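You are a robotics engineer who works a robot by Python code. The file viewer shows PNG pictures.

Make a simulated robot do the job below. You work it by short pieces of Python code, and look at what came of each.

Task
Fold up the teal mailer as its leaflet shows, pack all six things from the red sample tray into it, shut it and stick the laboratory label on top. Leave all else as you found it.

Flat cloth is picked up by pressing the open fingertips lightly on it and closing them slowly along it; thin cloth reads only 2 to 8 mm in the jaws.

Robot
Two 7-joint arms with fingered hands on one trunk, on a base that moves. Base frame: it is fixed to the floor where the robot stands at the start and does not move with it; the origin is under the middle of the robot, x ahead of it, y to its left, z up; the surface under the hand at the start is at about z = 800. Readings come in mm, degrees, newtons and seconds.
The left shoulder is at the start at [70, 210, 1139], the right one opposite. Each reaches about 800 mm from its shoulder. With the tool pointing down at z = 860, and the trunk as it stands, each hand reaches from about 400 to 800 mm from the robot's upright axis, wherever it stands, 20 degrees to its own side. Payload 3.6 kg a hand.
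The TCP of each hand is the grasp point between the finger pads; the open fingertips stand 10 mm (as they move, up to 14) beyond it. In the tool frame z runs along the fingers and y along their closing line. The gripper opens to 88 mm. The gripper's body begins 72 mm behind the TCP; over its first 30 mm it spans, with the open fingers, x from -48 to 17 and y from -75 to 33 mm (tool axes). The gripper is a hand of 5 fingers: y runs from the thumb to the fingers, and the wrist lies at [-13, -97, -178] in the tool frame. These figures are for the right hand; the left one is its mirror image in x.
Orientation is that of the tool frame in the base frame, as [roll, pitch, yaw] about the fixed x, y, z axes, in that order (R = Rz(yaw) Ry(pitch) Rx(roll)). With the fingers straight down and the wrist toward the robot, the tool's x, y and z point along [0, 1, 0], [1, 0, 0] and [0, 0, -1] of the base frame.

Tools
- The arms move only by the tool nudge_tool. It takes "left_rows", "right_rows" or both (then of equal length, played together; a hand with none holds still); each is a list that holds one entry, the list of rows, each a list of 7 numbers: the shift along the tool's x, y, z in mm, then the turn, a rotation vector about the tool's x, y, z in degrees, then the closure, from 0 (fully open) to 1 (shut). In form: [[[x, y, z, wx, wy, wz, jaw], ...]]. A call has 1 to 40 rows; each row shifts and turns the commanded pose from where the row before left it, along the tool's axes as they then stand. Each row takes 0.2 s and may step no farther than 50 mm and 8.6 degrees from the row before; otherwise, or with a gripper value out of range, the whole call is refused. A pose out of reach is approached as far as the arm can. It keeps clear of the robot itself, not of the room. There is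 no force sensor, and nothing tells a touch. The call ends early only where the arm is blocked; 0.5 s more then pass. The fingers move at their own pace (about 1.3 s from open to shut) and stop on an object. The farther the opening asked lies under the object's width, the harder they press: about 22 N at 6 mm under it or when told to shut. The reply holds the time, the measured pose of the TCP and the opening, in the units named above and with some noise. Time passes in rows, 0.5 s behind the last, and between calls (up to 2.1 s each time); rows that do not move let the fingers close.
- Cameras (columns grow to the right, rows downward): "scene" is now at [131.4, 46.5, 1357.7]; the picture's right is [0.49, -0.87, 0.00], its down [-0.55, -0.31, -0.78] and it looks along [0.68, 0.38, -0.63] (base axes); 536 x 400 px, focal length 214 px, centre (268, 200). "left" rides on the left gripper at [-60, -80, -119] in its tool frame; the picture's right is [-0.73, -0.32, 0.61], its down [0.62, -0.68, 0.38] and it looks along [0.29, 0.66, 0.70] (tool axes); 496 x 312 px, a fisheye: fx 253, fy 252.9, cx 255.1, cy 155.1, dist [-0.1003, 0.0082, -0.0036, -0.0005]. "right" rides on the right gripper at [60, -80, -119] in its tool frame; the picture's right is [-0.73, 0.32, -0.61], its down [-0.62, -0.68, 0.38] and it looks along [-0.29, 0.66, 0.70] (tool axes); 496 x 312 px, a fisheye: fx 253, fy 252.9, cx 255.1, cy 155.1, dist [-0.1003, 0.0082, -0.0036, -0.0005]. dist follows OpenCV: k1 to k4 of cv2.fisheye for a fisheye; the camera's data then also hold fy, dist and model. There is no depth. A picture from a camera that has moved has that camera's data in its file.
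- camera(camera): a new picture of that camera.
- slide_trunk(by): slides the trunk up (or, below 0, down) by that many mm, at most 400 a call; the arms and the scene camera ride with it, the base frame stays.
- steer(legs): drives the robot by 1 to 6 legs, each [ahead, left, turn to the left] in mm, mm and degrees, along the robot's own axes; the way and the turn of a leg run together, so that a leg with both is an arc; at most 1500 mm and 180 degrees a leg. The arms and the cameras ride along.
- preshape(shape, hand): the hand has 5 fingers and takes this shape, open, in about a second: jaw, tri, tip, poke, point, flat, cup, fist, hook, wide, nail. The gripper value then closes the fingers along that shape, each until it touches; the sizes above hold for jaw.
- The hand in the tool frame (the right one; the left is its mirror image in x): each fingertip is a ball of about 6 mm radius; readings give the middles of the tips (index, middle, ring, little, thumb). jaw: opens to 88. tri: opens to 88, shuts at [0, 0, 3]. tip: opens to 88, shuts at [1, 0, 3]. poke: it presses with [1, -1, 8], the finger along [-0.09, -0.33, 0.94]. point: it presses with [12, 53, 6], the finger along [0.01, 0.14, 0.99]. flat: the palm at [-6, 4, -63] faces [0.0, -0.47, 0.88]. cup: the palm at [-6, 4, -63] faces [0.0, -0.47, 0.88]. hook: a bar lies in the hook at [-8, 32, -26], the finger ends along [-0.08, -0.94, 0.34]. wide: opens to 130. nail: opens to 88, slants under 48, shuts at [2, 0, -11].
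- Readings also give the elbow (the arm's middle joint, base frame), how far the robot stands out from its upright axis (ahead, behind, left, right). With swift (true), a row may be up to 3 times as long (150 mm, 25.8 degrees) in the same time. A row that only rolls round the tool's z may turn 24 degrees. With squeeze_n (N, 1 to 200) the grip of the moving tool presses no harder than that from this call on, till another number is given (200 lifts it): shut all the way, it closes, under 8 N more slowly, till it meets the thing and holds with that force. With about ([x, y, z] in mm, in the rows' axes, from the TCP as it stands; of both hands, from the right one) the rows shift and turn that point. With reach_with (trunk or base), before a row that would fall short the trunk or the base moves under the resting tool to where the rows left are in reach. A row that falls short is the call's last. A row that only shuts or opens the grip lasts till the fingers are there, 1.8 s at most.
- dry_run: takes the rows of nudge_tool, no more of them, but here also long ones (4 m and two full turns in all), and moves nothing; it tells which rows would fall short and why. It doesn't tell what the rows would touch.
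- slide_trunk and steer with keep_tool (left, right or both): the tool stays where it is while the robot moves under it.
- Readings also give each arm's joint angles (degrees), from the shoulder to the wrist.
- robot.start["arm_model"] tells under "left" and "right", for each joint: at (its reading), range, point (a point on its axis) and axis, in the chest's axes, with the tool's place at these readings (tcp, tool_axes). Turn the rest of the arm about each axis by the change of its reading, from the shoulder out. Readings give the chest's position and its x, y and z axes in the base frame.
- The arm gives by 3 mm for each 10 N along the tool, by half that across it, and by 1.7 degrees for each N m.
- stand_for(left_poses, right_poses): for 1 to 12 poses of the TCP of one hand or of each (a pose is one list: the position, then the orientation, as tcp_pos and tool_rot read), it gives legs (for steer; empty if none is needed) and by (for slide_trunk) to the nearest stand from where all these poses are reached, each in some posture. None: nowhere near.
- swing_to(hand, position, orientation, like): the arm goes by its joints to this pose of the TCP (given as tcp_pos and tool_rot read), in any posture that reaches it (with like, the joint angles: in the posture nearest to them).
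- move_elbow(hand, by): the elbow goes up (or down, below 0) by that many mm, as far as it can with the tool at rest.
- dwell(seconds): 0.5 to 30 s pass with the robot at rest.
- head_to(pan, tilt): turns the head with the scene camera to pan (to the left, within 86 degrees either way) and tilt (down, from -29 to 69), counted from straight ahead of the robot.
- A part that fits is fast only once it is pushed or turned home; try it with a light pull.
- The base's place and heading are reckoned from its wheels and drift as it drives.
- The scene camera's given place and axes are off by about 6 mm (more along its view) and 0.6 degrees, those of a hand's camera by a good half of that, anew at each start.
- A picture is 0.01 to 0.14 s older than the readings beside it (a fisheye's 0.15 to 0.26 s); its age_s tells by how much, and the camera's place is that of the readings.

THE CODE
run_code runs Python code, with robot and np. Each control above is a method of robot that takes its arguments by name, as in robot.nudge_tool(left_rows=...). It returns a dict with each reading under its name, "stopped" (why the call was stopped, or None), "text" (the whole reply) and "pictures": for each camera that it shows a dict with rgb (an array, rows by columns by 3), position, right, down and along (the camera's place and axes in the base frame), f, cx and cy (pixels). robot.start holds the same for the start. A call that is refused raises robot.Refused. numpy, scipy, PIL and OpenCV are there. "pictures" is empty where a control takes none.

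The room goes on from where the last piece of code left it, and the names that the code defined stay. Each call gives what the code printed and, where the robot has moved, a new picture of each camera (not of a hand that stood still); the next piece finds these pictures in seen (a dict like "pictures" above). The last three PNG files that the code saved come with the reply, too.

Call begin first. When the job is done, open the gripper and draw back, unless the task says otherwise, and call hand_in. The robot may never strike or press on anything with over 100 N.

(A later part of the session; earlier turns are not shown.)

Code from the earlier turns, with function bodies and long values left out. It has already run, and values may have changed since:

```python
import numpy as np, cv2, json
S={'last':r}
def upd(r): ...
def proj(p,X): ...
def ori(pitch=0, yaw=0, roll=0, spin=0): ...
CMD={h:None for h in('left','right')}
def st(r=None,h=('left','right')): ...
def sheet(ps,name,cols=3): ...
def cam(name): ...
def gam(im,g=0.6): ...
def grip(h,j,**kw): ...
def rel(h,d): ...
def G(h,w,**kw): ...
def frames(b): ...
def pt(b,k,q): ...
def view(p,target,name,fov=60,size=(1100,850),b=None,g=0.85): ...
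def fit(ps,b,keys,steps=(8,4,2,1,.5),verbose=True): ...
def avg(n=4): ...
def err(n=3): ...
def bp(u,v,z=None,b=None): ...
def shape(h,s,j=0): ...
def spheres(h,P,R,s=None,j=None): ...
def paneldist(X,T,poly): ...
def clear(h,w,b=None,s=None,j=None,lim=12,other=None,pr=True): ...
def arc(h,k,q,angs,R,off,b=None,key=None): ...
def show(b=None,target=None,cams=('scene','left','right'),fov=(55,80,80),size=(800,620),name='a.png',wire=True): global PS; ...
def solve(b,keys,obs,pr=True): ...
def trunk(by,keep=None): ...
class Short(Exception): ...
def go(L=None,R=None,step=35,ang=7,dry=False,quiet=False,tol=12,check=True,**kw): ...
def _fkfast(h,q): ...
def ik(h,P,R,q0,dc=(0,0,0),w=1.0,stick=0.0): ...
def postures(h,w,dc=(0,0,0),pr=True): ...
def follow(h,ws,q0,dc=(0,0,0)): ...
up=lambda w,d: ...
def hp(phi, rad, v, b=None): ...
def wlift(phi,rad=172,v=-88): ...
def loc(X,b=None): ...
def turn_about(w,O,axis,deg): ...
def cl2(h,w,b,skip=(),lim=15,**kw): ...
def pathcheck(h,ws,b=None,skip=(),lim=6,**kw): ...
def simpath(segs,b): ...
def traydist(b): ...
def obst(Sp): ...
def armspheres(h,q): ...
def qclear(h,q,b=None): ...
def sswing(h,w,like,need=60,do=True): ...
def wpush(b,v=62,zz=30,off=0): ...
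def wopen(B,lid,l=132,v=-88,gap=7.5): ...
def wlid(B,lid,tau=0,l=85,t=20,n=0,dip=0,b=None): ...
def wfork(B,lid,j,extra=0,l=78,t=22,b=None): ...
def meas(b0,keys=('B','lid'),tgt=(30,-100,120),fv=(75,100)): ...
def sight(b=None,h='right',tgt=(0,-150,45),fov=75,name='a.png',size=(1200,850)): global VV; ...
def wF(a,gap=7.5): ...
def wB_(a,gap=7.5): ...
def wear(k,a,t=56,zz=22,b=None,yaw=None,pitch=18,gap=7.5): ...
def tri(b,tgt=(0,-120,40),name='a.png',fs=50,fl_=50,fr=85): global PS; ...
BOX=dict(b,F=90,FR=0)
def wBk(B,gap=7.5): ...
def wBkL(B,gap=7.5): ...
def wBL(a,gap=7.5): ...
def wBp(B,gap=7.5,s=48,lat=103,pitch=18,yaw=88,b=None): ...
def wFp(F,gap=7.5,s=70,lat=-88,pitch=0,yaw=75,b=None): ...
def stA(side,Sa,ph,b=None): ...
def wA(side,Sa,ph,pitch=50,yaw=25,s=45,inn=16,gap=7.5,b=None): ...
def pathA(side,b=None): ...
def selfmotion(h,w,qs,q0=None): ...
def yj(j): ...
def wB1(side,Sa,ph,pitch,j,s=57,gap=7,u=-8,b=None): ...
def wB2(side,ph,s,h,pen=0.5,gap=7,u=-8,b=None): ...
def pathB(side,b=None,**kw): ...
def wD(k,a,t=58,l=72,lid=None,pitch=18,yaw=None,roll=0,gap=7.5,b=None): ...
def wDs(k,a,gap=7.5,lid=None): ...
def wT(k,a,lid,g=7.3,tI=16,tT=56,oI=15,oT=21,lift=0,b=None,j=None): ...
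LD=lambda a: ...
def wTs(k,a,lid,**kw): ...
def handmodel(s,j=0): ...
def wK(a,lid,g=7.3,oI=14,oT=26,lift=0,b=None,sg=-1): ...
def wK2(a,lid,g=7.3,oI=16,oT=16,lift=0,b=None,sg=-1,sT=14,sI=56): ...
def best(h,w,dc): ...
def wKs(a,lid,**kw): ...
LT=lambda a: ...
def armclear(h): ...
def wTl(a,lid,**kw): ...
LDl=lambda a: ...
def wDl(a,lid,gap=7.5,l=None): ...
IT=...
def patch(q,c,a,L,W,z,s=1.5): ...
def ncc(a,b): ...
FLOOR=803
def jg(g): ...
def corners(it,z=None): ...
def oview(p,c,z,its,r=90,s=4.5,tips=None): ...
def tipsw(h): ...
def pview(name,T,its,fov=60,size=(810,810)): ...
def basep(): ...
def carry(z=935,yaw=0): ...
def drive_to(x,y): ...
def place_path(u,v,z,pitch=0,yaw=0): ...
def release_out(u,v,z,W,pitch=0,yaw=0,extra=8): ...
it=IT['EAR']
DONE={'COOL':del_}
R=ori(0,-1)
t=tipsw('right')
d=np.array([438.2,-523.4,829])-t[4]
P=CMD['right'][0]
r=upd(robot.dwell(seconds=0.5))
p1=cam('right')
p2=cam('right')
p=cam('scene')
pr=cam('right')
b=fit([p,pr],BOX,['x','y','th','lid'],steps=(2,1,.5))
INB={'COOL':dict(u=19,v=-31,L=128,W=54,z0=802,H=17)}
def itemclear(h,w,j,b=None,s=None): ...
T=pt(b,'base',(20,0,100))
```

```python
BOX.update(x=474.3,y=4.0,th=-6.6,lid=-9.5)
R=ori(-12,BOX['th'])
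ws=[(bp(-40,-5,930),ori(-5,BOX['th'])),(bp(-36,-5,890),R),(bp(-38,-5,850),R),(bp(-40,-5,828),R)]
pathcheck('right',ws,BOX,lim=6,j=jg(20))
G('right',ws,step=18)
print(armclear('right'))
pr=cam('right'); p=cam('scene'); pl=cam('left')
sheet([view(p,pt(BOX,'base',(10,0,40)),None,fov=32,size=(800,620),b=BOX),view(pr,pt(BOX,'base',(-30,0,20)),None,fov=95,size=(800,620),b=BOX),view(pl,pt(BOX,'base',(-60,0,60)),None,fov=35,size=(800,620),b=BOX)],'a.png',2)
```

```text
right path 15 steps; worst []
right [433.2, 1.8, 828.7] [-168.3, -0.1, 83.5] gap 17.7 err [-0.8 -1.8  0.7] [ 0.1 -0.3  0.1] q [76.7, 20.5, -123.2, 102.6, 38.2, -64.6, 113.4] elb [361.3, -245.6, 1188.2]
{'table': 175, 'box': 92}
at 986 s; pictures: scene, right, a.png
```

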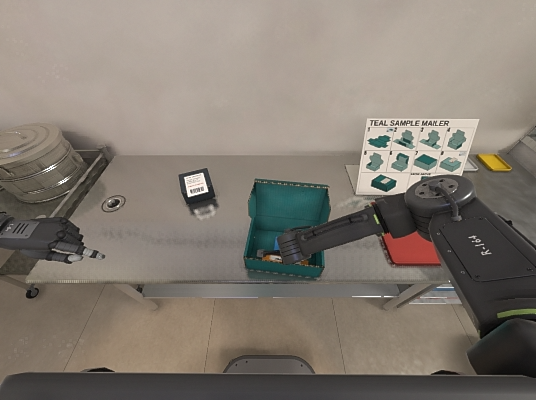

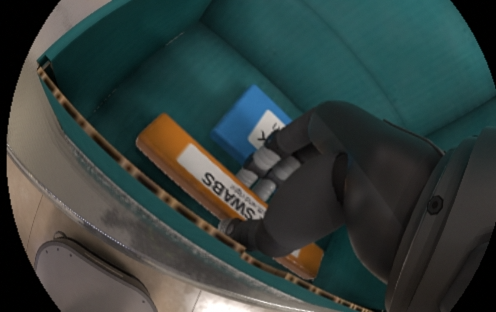

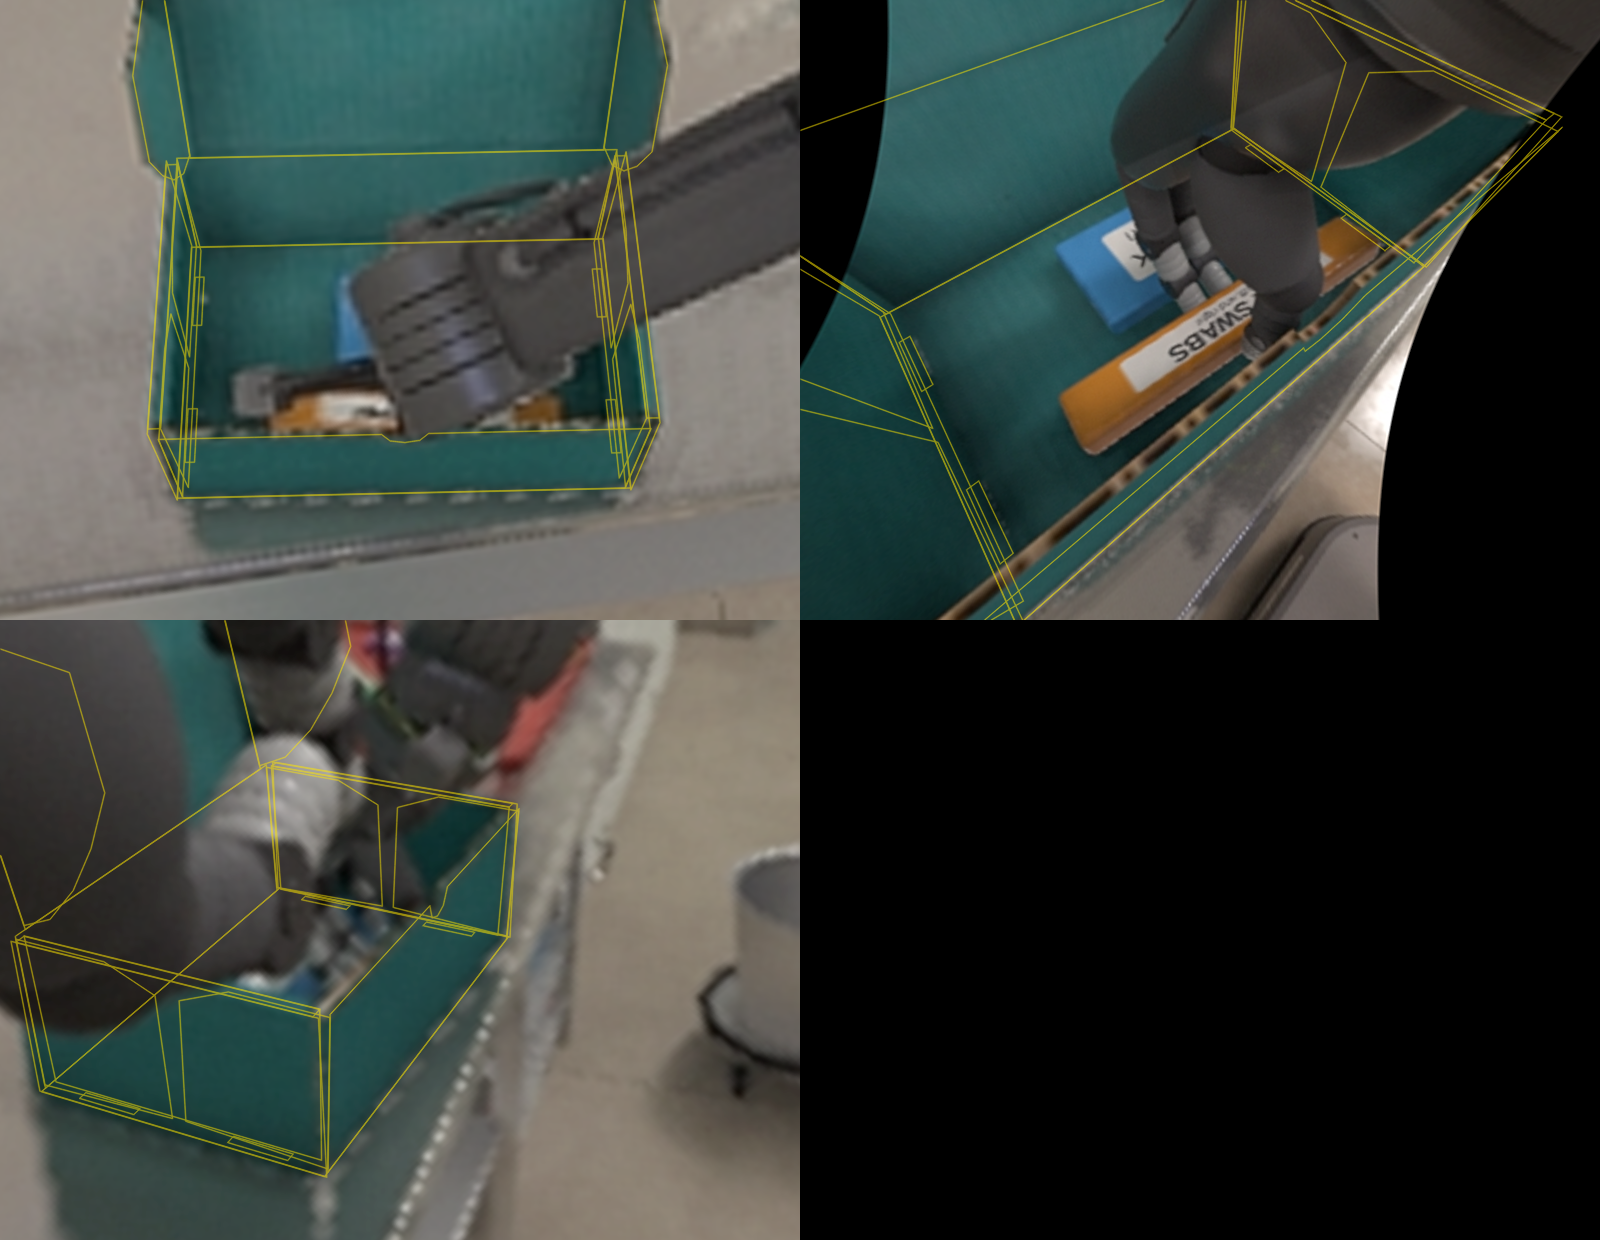

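```python
G('right',[(bp(-39,-5,817),R)],step=4)
grip('right',jg(27)); r=upd(robot.dwell(seconds=0.5)); print('gap',r['right_finger_gap'])
G('right',[(bp(-38,-5,840),R)],step=8,quiet=True)
G('right',[(bp(-33,-5,885),R),(bp(-25,-20,930),ori(0,BOX['th']))],step=20)
pr=cam('right'); p=cam('scene')
def boxortho(p,z,s=3.4,b=None):
    b=b or BOX; us=np.arange(100,-100,-1/s); vs=np.arange(135,-135,-1/s); V,U=np.meshgrid(vs,us); T=frames(b)['base']
    P=T[:3,3]+U[...,None]*T[:3,0]+V[...,None]*T[:3,1]; P[...,2]=z; uv=proj(p,P).astype(np.float32)
    im=gam(cv2.remap(np.ascontiguousarray(p['rgb']),uv[...,0],uv[...,1],cv2.INTER_CUBIC),.85).copy(); ov=im.copy()
    for u in range(-80,81,20): y=int((100-u)*s); cv2.line(ov,(0,y),(im.shape[1],y),(255,255,0),1); cv2.putText(im,str(u),(2,y-2),0,.45,(255,255,0),1)
    for v in range(-120,121,20): x=int((135-v)*s); cv2.line(ov,(x,0),(x,im.shape[0]),(255,255,0),1); cv2.putText(im,str(v),(x+2,12),0,.45,(255,255,0),1)
    return cv2.addWeighted(im,.75,ov,.25,0)
sheet([boxortho(pr,817),view(pr,pt(BOX,'base',(0,0,20)),None,fov=80,size=boxortho(pr,817).shape[1::-1],b=BOX)],'a.png',2)
```

```text
right [434.7, 3.7, 816.3] [-168.0, 0.1, 83.5] gap 18.5 err [-0.3  0.2 -0.7] [-0.1  0.   0.1] q [75.1, 19.8, -123.2, 100.4, 37.7, -63.7, 113.0] elb [356.6, -239.1, 1182.0]
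gap 25.6
right [446.2, -11.4, 931.0] [-179.9, -0.3, 83.7] gap 27.0 err [-1.   1.6  1. ] [0.3 0.1 0.3] q [89.6, 25.8, -122.6, 120.4, 35.0, -76.8, 119.3] elb [361.3, -268.6, 1251.5]
at 992 s; pictures: scene, right, a.png
```

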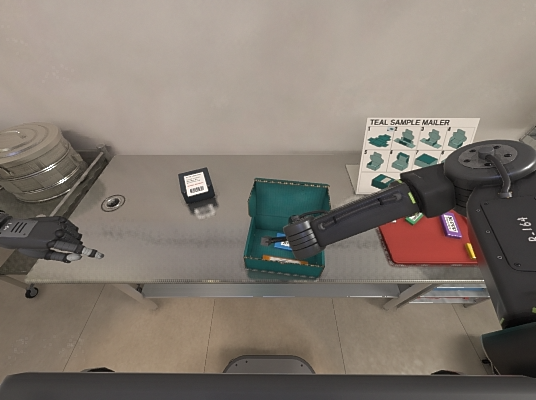

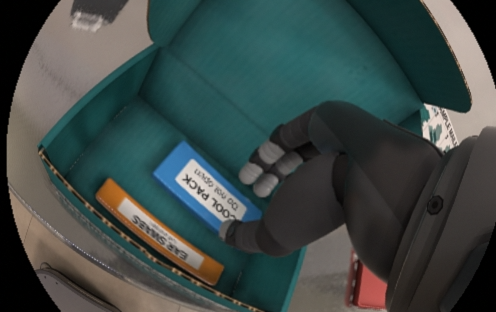

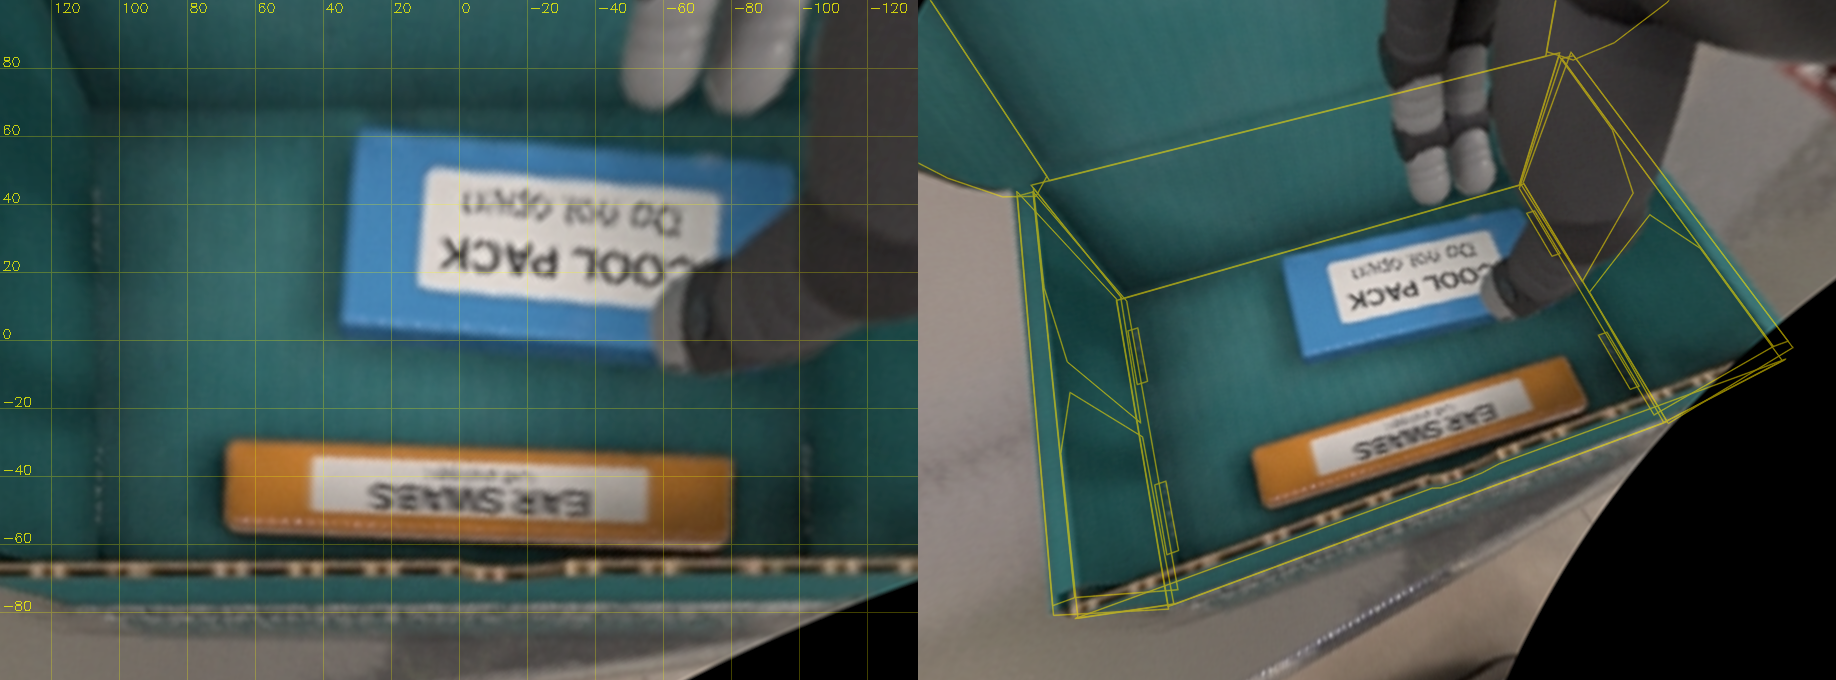

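```python
INB={'COOL':dict(u=30,v=-32,L=130,W=60,z0=802,H=17),'EAR':dict(u=-45,v=-5,L=147,W=27,z0=802,H=14)}
DONE['EAR']=IT.pop('EAR')
G('right',[(np.array([415,-50,935.]),ori(0,-3)),carry()],step=30)
drive_to(30,-380)
for k,yaws in dict(BIOPSY=(79,-101),BLOOD=(77,-103),FUR=(80,-100),SMEARS=(39,)).items():
    for yaw in yaws:
        c=IT[k]['c']; print(k,yaw,end=' ')
        G('right',[(np.array([470,-540,920.]),ori(0,yaw/2)),(np.array([*c,880.]),ori(0,yaw)),(np.array([*c,814.]),ori(0,yaw))],dry=True)
```

```text
right [408.0, -80.4, 934.8] [179.9, -0.3, 90.0] gap 27.0 err [ 0.  -0.5 -0.2] [ 0.3 -0.1 -0. ] q [93.1, 40.7, -131.2, 133.3, 23.6, -72.1, 115.5] elb [322.9, -343.9, 1266.8]
base [29.6, -375.2, -0.1] chest [32.2, -375.3, 1271.7] None gap 27.0
BIOPSY 79 14 rows: ['every row is in reach']
BIOPSY -101 18 rows: ['every row is in reach']
BLOOD 77 14 rows: ['every row is in reach']
BLOOD -103 18 rows: ['every row is in reach']
FUR 80 14 rows: ['every row is in reach']
FUR -100 18 rows: ['right hand would fall short: row 15, 16, 18 (row 15: joint 3, 6 at its end (1 is at the shoulder); short by 18.0 mm and 4.0 degrees; no clear posture reaches the last pose from here; it does with the base 100.0 mm ahead and 0.0 to the left and the trunk moved by -150.0; with reach_with the robot looks for a place from which the rows are in reach)']
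SMEARS 39 10 rows: ['every row is in reach']
at 997 s; pictures: scene, right, left
```

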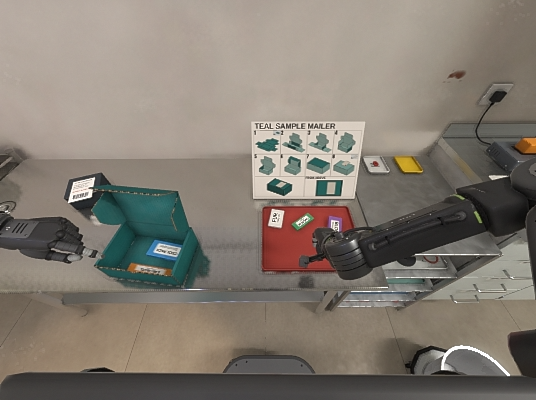

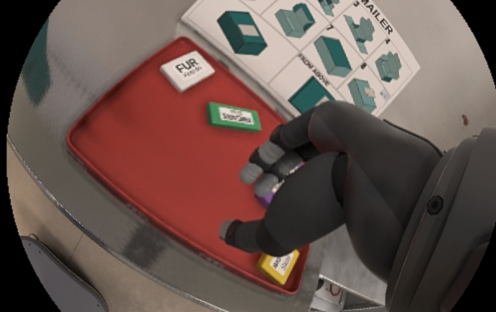

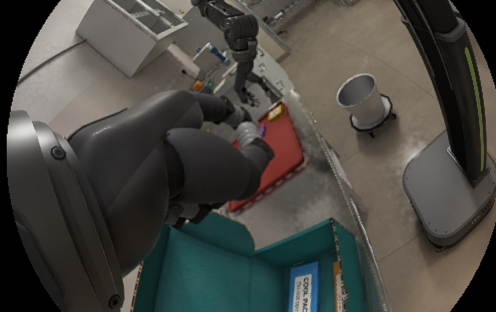

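```python
def hover(k,yaw,extra=11,dx=3,z=842):
    it=IT[k]; R=ori(0,yaw); P=np.array([*it['c'],z])+dx*R[:,0]
    G('right',[(np.array([470,-540,920.]),ori(0,yaw/2)),(P+[0,0,45],R,jg(it['W']+extra)),(P,R)],step=28)
    upd(robot.dwell(seconds=0.5)); p=cam('right'); print(tipsw('right').round(1))
    sheet([oview(p,it['c'],FLOOR+it['H'],IT.values(),tips=tipsw('right')),pview('scene',(*it['c'],820),IT.values(),fov=28)],'a.png',2)
hover('BIOPSY',79)
```

```text
right [466.2, -643.1, 842.9] [179.9, -0.3, 168.9] gap 56.1 err [1.1 2.3 0.9] [ 0.2  0.3 -0.1] q [71.5, 60.6, -113.5, 89.1, 130.1, -33.3, -84.2] elb [258.1, -842.3, 1210.1]
[[ 467.3 -608.7  839.8]
 [ 481.5 -611.3  839.7]
 [ 495.5 -614.2  842.8]
 [ 507.6 -615.1  853.2]
 [ 459.2 -676.6  840.8]]
at 1001 s; pictures: scene, right, a.png
```

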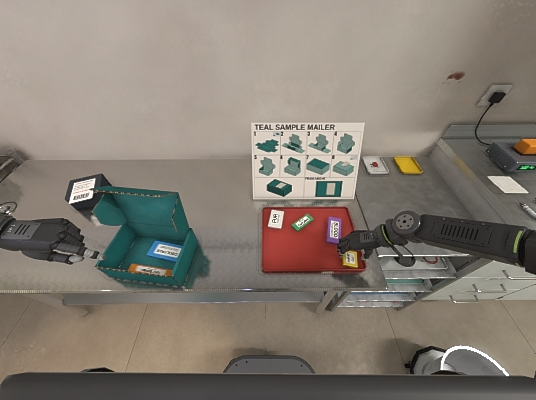

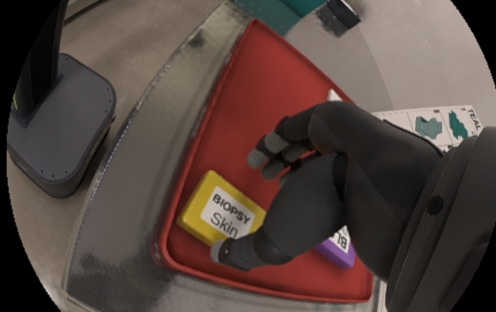

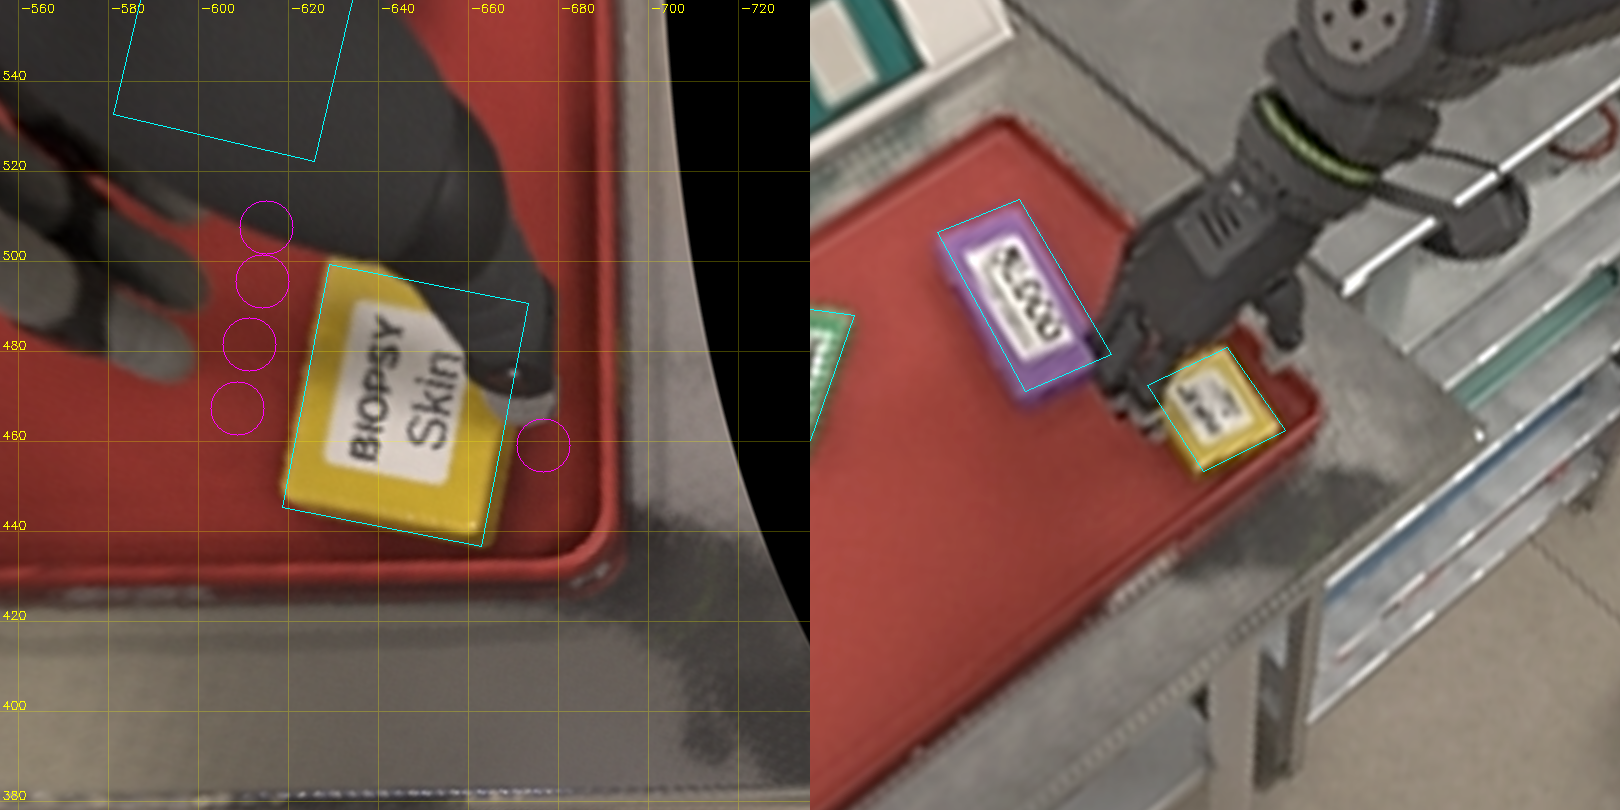

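```python
def grab(d=(0,0),z=814,n=10):
    P,R=CMD['right']; e=np.array(S['last']['right_tcp_pos'])[2]-P[2]; Q=np.array([P[0]+d[0],P[1]+d[1],z-0.5*e])
    G('right',[(Q+[0,0,12],R),(Q,R)],step=6)
    r=grip('right',1,squeeze_n=n); r=upd(robot.dwell(seconds=0.5)); st(r,['right']); S['grab']=np.array(r['right_tcp_pos'])
    p1=cam('right'); G('right',[rel('right',(0,0,30))],step=8); p2=cam('right')
    sheet([pview(p1,Q,[],fov=70),pview(p2,Q+[0,0,30],[],fov=70)],'a.png',2)
grab(d=(0.5,-0.7))
```

```text
right [466.2, -645.3, 815.0] [180.0, -0.2, 168.9] gap 56.2 err [0.6 0.8 1.5] [ 0.   0.2 -0.1] q [65.8, 58.0, -110.6, 83.9, 132.5, -32.9, -89.1] elb [263.4, -835.7, 1192.5]
right [466.1, -644.7, 814.2] [180.0, -0.2, 168.9] gap 39.5 err [0.5 1.4 0.7] [ 0.   0.2 -0.1] q [65.7, 57.9, -110.6, 83.9, 132.5, -32.8, -89.0] elb [263.4, -835.7, 1192.5]
right [466.0, -645.8, 845.5] [-180.0, -0.1, 168.9] gap 39.4 err [0.4 0.3 2. ] [ 0.   0.1 -0.1] q [70.4, 61.3, -111.6, 89.2, 128.6, -34.1, -83.5] elb [255.9, -843.1, 1209.6]
at 1005 s; pictures: scene, right, a.png
```

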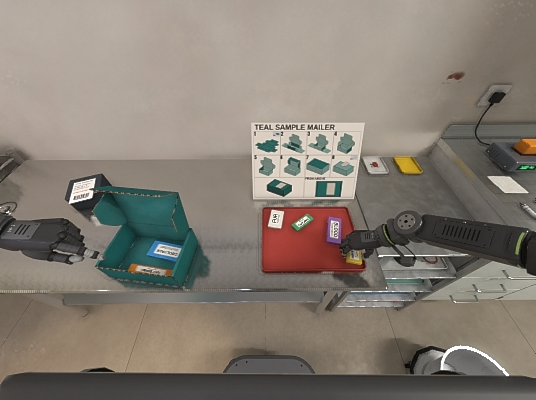

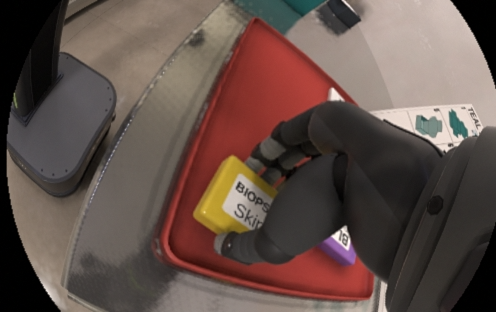

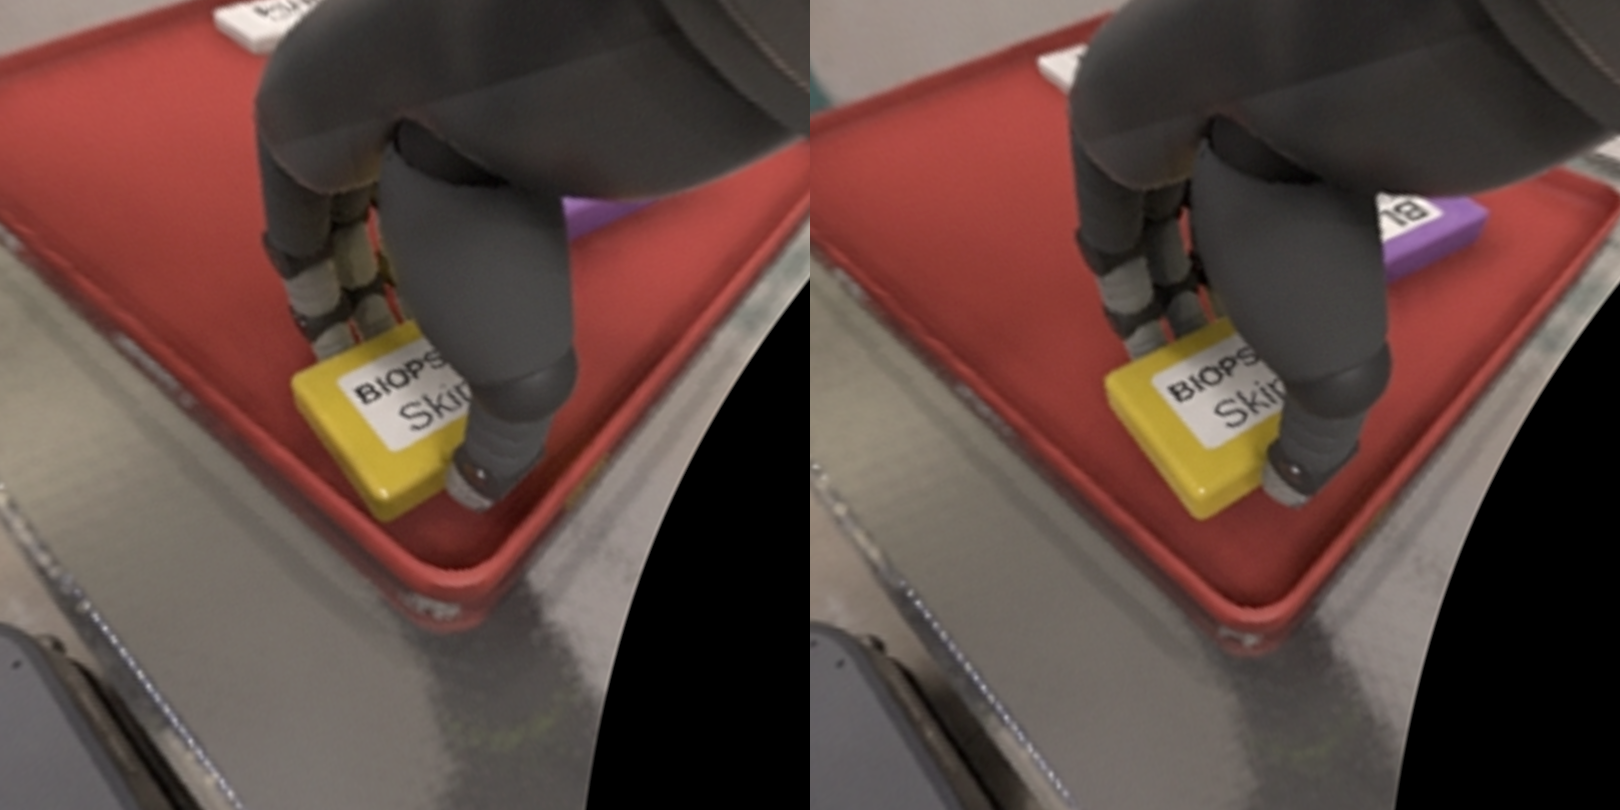

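```python
G('right',[rel('right',(0,0,45)),(np.array([460,-570,920.]),ori(0,40)),carry()],step=25)
drive_to(0,130)
p=cam('scene'); pr=cam('right')
b=fit([p,pr],dict(BOX,F=89.5),['x','y','th','lid'],steps=(2,1,.5))
T=pt(b,'base',(20,0,100))
sheet([view(p,T,None,fov=50,size=(800,620),b=b),view(pr,pt(b,'base',(20,20,50)),None,fov=90,size=(800,620),b=b)],'a.png',2)
w=(bp(22,73,814),ori(0,BOX['th'])); print(cl2('right',w,BOX,skip=('table',),lim=8,j=jg(50)),itemclear('right',w,jg(50)))
```

```text
right [408.5, -504.0, 934.6] [179.8, -0.3, 90.1] gap 38.6 err [ 0.5  1.3 -0.4] [ 0.3 -0.2  0.1] q [77.2, 47.0, -116.6, 136.9, 19.0, -80.5, 105.7] elb [318.3, -791.7, 1210.6]
base [1.9, 134.9, -0.3] chest [4.4, 135.1, 1274.5] None gap 38.2
{'x': 475.8, 'y': 5.0, 'th': -5.9, 'lid': -8.0} cost 8857
[(2.7, 'base', 'f0'), (2.7, 'base', 'f1'), (3.2, 'base', 'th'), (5.7, 'base', 'f2'), (5.9, 'B', 'f0')] {'COOL': (1.6, 'f3'), 'EAR': (15.2, 'th')}
at 1013 s; pictures: scene, right, left, a.png
```

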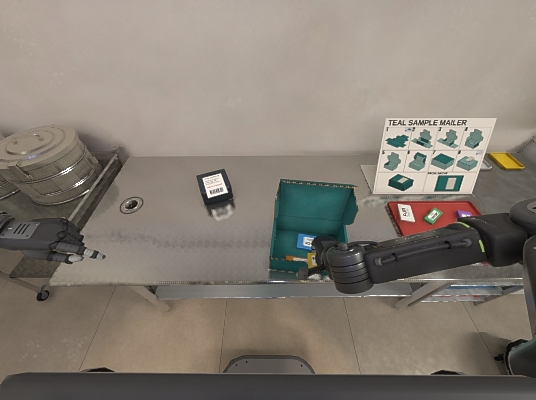

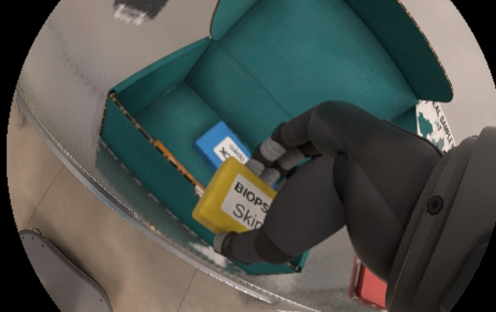

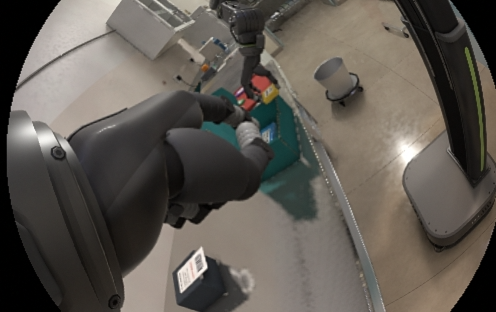

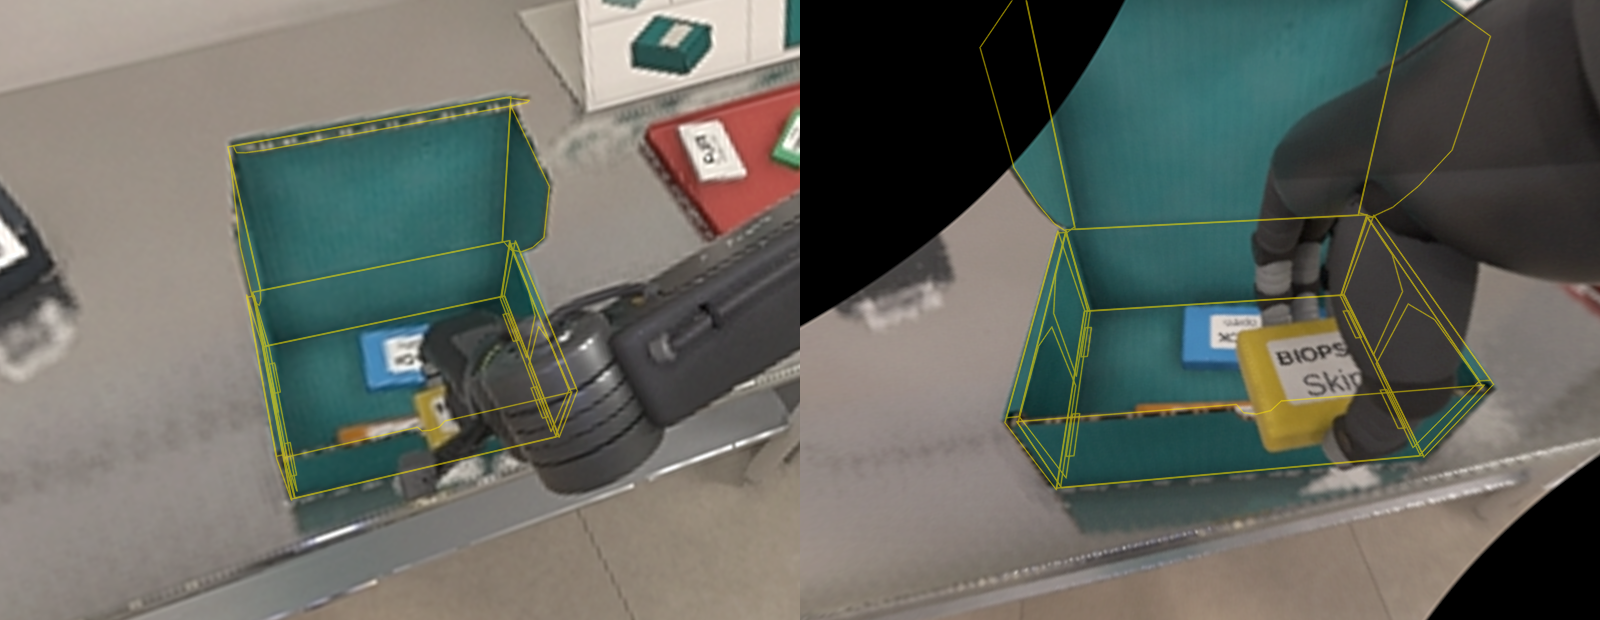

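```python
BOX.update(x=475.5,y=5.0,th=-6.2,lid=-9,F=89.5)
ws=place_path(22,72,814)
pathcheck('right',ws,BOX,lim=6,j=jg(42))
G('right',ws,step=18)
p1=cam('right')
release_out(22,72,814.3,42,extra=7)
pr=cam('right')
sheet([view(p1,pt(BOX,'base',(20,60,20)),None,fov=80,size=boxortho(pr,817).shape[1::-1],b=BOX),boxortho(pr,817)],'a.png',2)
```

```text
right path 17 steps; worst []
right [503.5, 74.3, 823.5] [-179.6, 0.0, 83.6] gap 39.1 err [-1.6  0.1 -0.5] [ 0.   0.4 -0.2] q [73.1, 20.2, -120.3, 93.1, 26.4, -63.4, 111.6] elb [347.9, -162.3, 1174.4]
right [503.1, 75.5, 815.0] [-179.6, 0.0, 83.6] gap 39.2 err [-2.   1.3  0.7] [ 0.   0.4 -0.2] q [71.8, 19.6, -120.2, 91.1, 25.6, -62.4, 111.7] elb [349.6, -156.9, 1166.6]
gap 49.9
right [468.1, 77.8, 926.3] [-179.7, -0.1, 83.6] gap 49.9 err [-0.3 -0.4  1.3] [ 0.1  0.3 -0.2] q [86.1, 25.0, -118.7, 114.2, 35.1, -75.0, 113.7] elb [358.5, -185.5, 1241.7]
at 1022 s; pictures: scene, right, a.png
```

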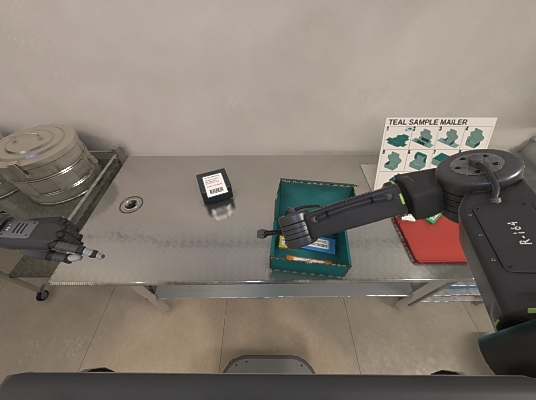

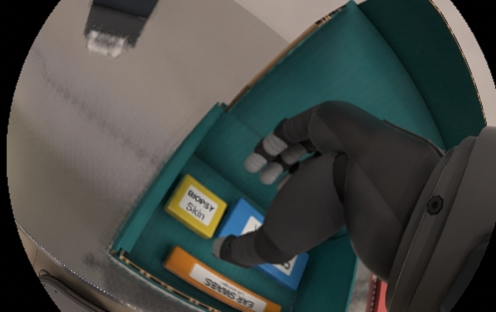

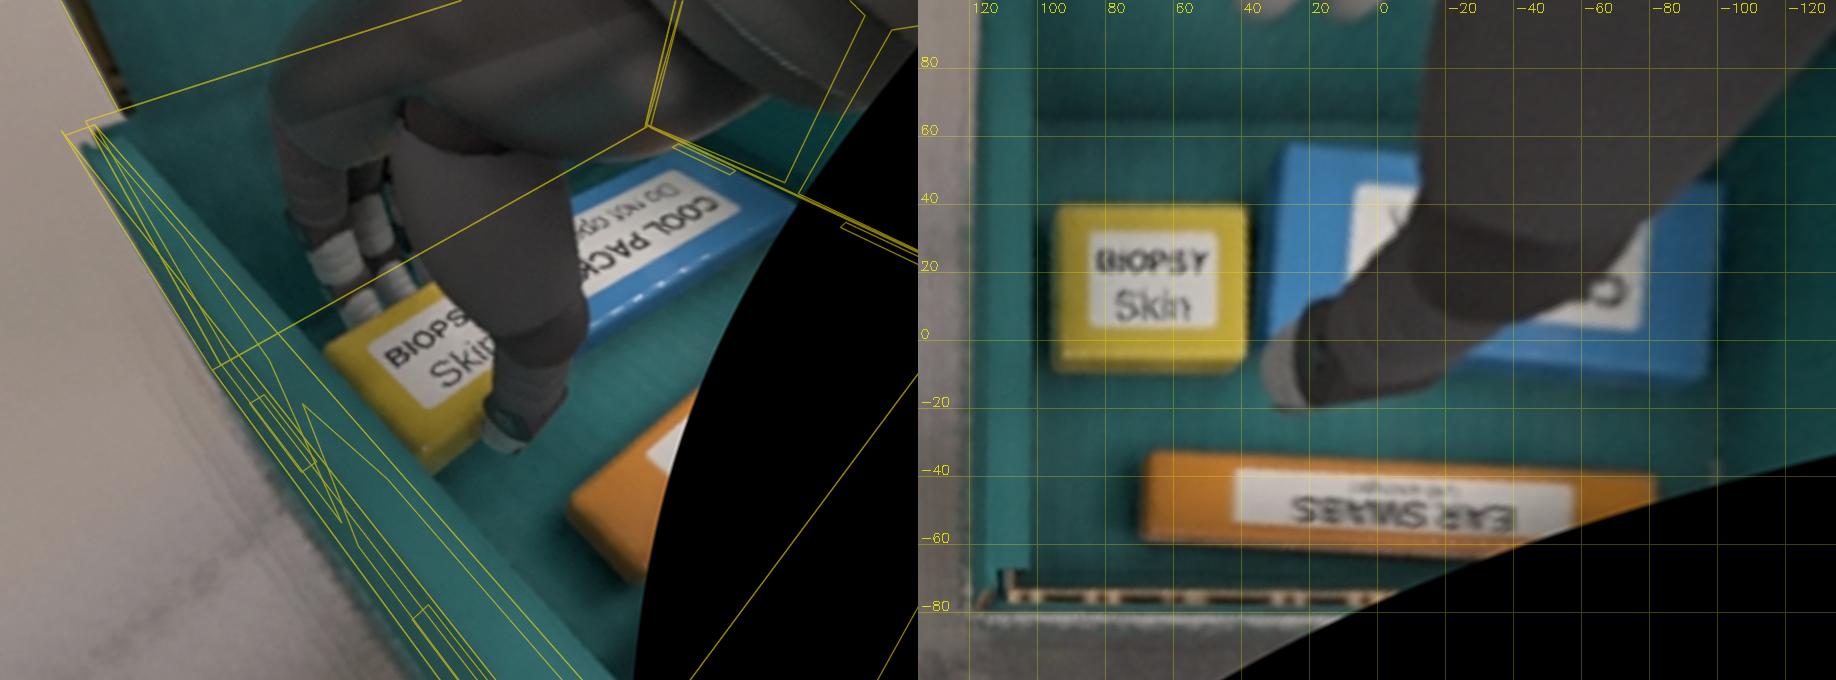

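```python
INB['BIOPSY']=dict(u=22,v=68,L=55,W=45,z0=802,H=14); DONE['BIOPSY']=IT.pop('BIOPSY')
G('right',[(np.array([420,40,935.]),ori(0,-3)),carry()],step=30)
drive_to(30,-380)
hover('BLOOD',77,dx=2,z=846)
```

```text
right [406.4, 4.7, 935.5] [179.8, -0.3, 89.9] gap 49.9 err [-1.6 -0.2  0.5] [ 0.3 -0.2 -0.1] q [89.4, 41.6, -127.1, 132.7, 23.3, -73.5, 112.2] elb [312.0, -267.6, 1254.5]
base [33.1, -383.9, -0.5] chest [34.3, -384.2, 1275.2] None gap 49.9
right [577.8, -613.5, 846.4] [179.7, -0.2, 167.1] gap 56.4 err [-0.8  1.8  0.4] [0.3 0.1 0.1] q [66.8, 42.1, -100.0, 62.1, 130.2, -45.2, -82.9] elb [326.6, -782.2, 1173.2]
[[ 580.4 -579.3  843.4]
 [ 594.5 -582.2  843.7]
 [ 607.8 -584.9  846.2]
 [ 619.9 -589.3  856.6]
 [ 569.1 -647.8  843.7]]
at 1031 s; pictures: scene, right, left, a.png
```

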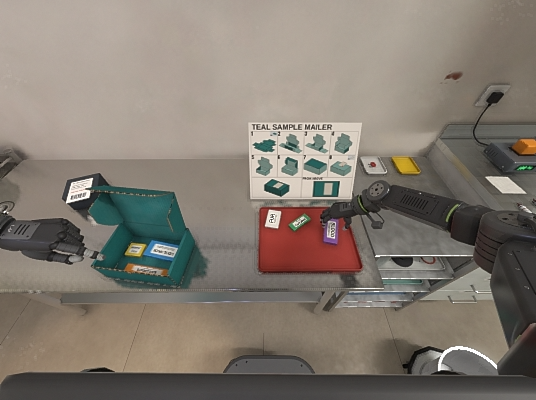

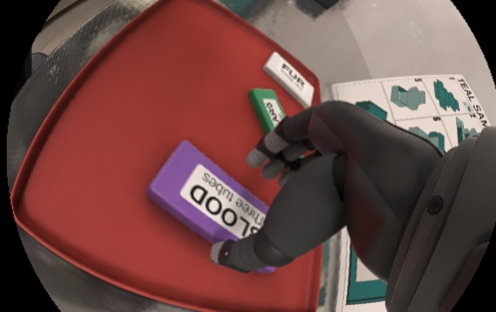

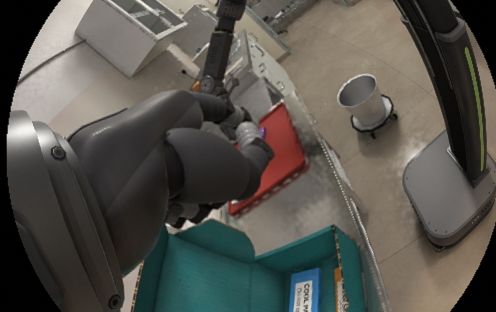

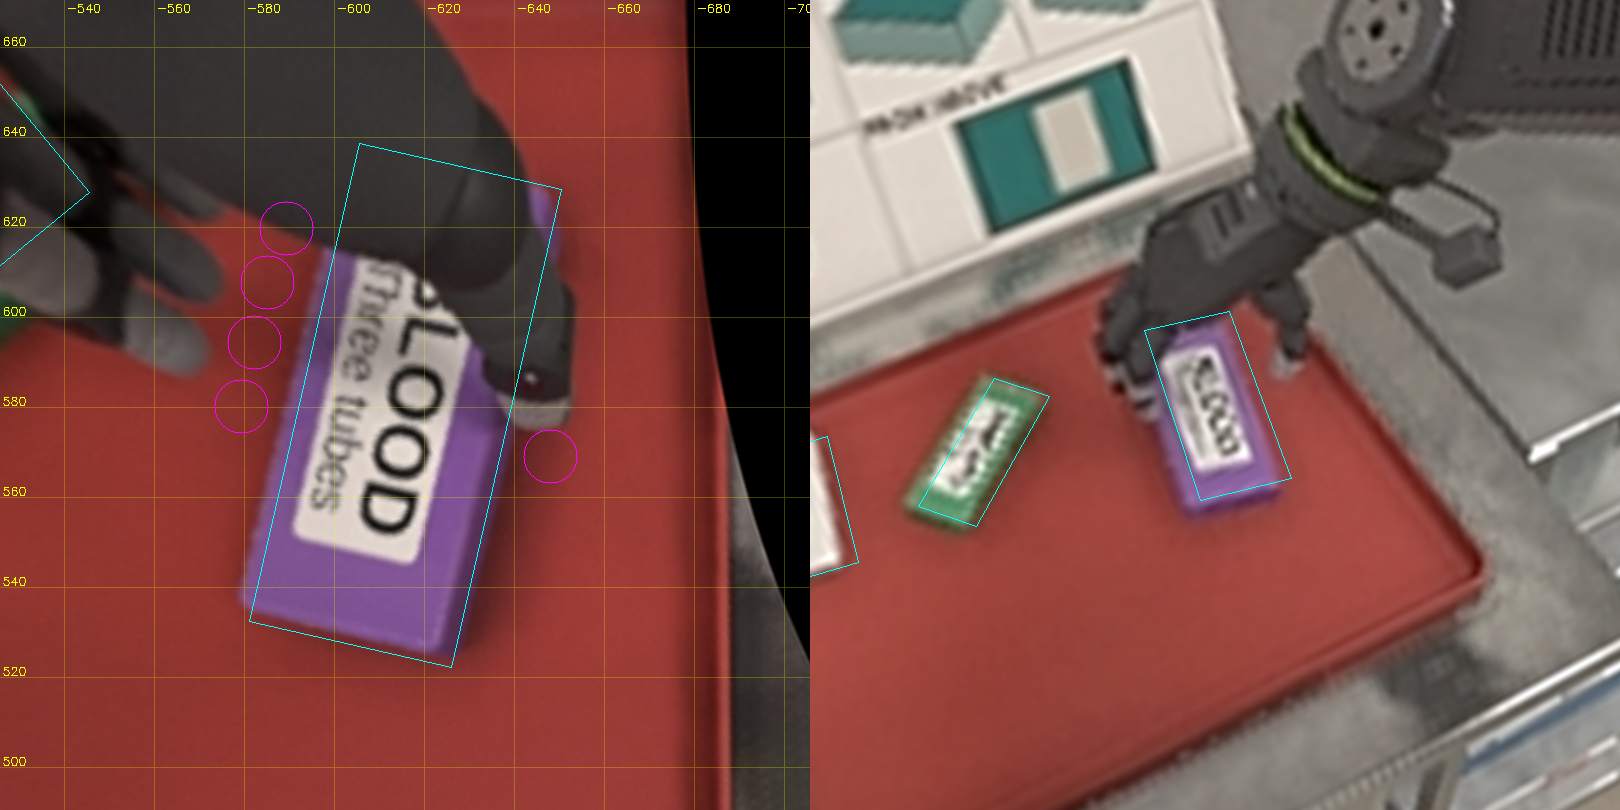

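```python
grab(d=(3,0),z=815.5,n=12)
```

```text
right [581.4, -615.3, 816.6] [179.8, -0.1, 167.0] gap 56.4 err [-0.2 -0.   1.2] [ 0.2  0.1 -0. ] q [63.7, 37.8, -100.1, 53.8, 134.3, -45.6, -89.0] elb [332.4, -761.5, 1152.7]
right [581.3, -615.1, 816.6] [179.8, -0.1, 167.0] gap 41.5 err [-0.3  0.2  1.2] [ 0.2  0.1 -0. ] q [63.7, 37.8, -100.1, 53.8, 134.2, -45.6, -89.0] elb [332.4, -761.5, 1152.7]
right [582.4, -614.8, 843.9] [179.9, 0.1, 167.0] gap 41.4 err [ 0.8  0.5 -1.5] [ 0.1 -0.1  0. ] q [67.5, 41.4, -101.0, 60.8, 131.3, -45.4, -83.6] elb [329.1, -780.2, 1175.4]
at 1036 s; pictures: scene, right, a.png
```

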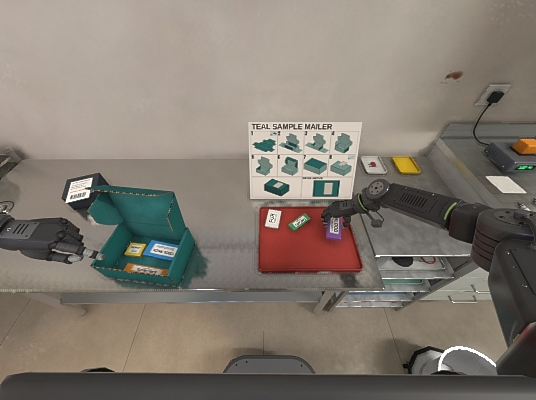

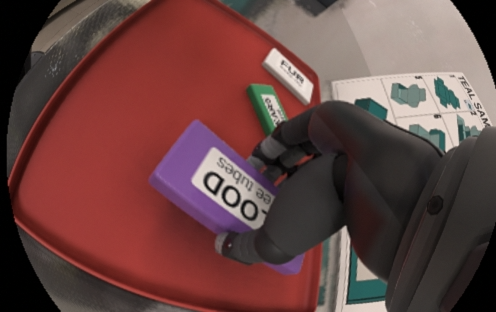

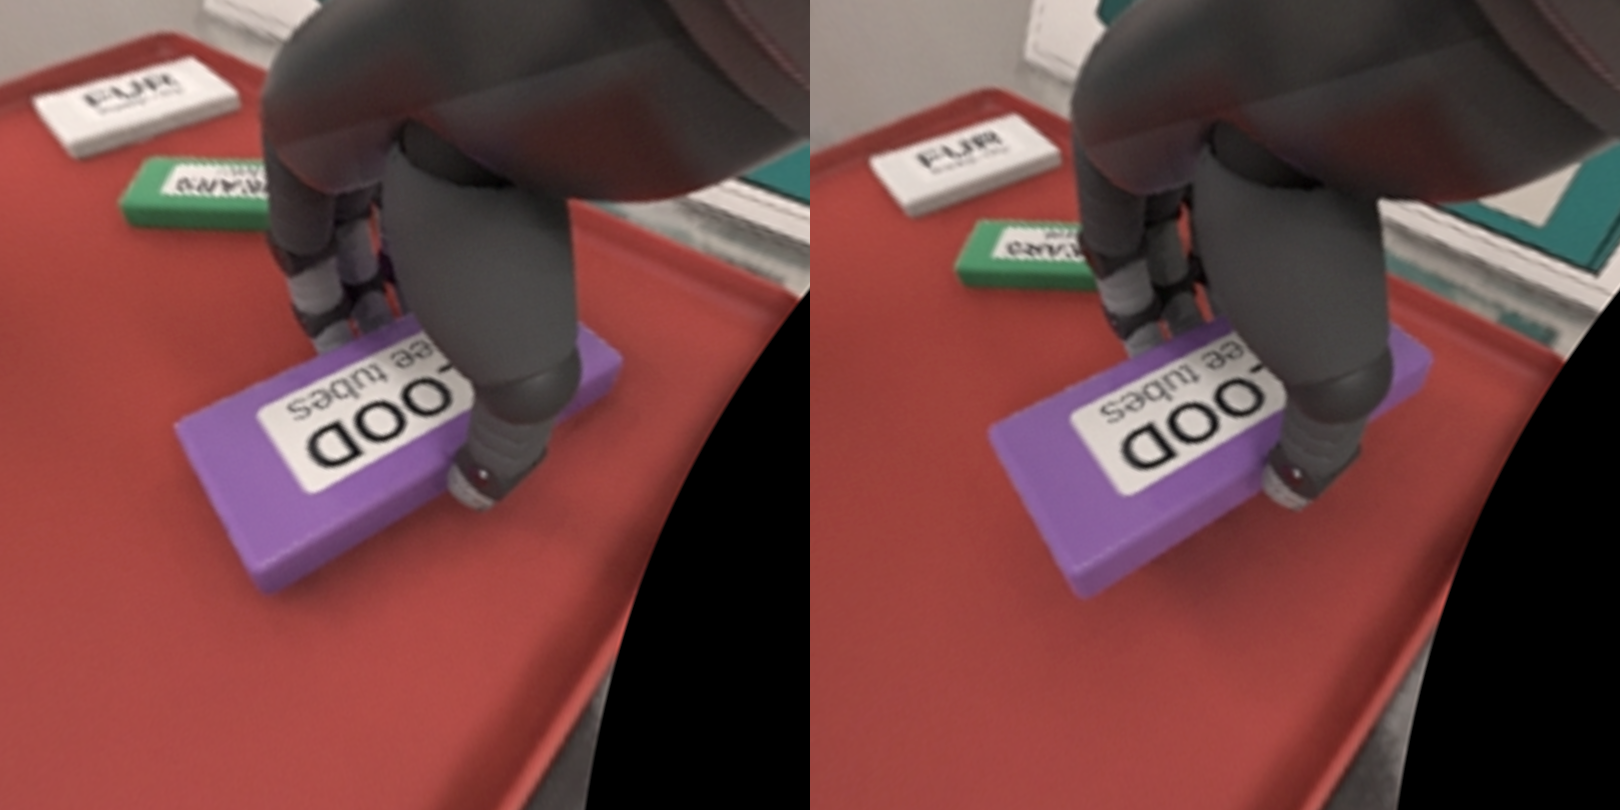

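```python
G('right',[rel('right',(0,0,45)),(np.array([480,-570,920.]),ori(0,40)),carry()],step=25)
drive_to(0,45)
p=cam('scene'); pr=cam('right')
b=fit([p,pr],dict(BOX),['x','y','th','lid'],steps=(2,1,.5))
T=pt(b,'base',(20,0,100))
sheet([view(p,T,None,fov=40,size=(918,680),b=b),view(pr,pt(b,'base',(20,20,50)),None,fov=90,size=(918,680),b=b),boxortho(p,818,b=b)],'a.png',2)
```

```text
right [405.2, -513.7, 936.1] [-179.9, -0.3, 90.0] gap 41.0 err [-2.8  0.2  1.1] [0.3 0.1 0. ] q [79.0, 46.6, -118.7, 137.5, 19.2, -80.3, 107.2] elb [321.3, -803.7, 1218.2]
base [-6.8, 49.7, 0.7] chest [-0.7, 51.1, 1276.3] None gap 41.0
{'x': 479.5, 'y': 11.0, 'th': -6.5, 'lid': -8} cost 14472
at 1043 s; pictures: scene, right, left, a.png
```

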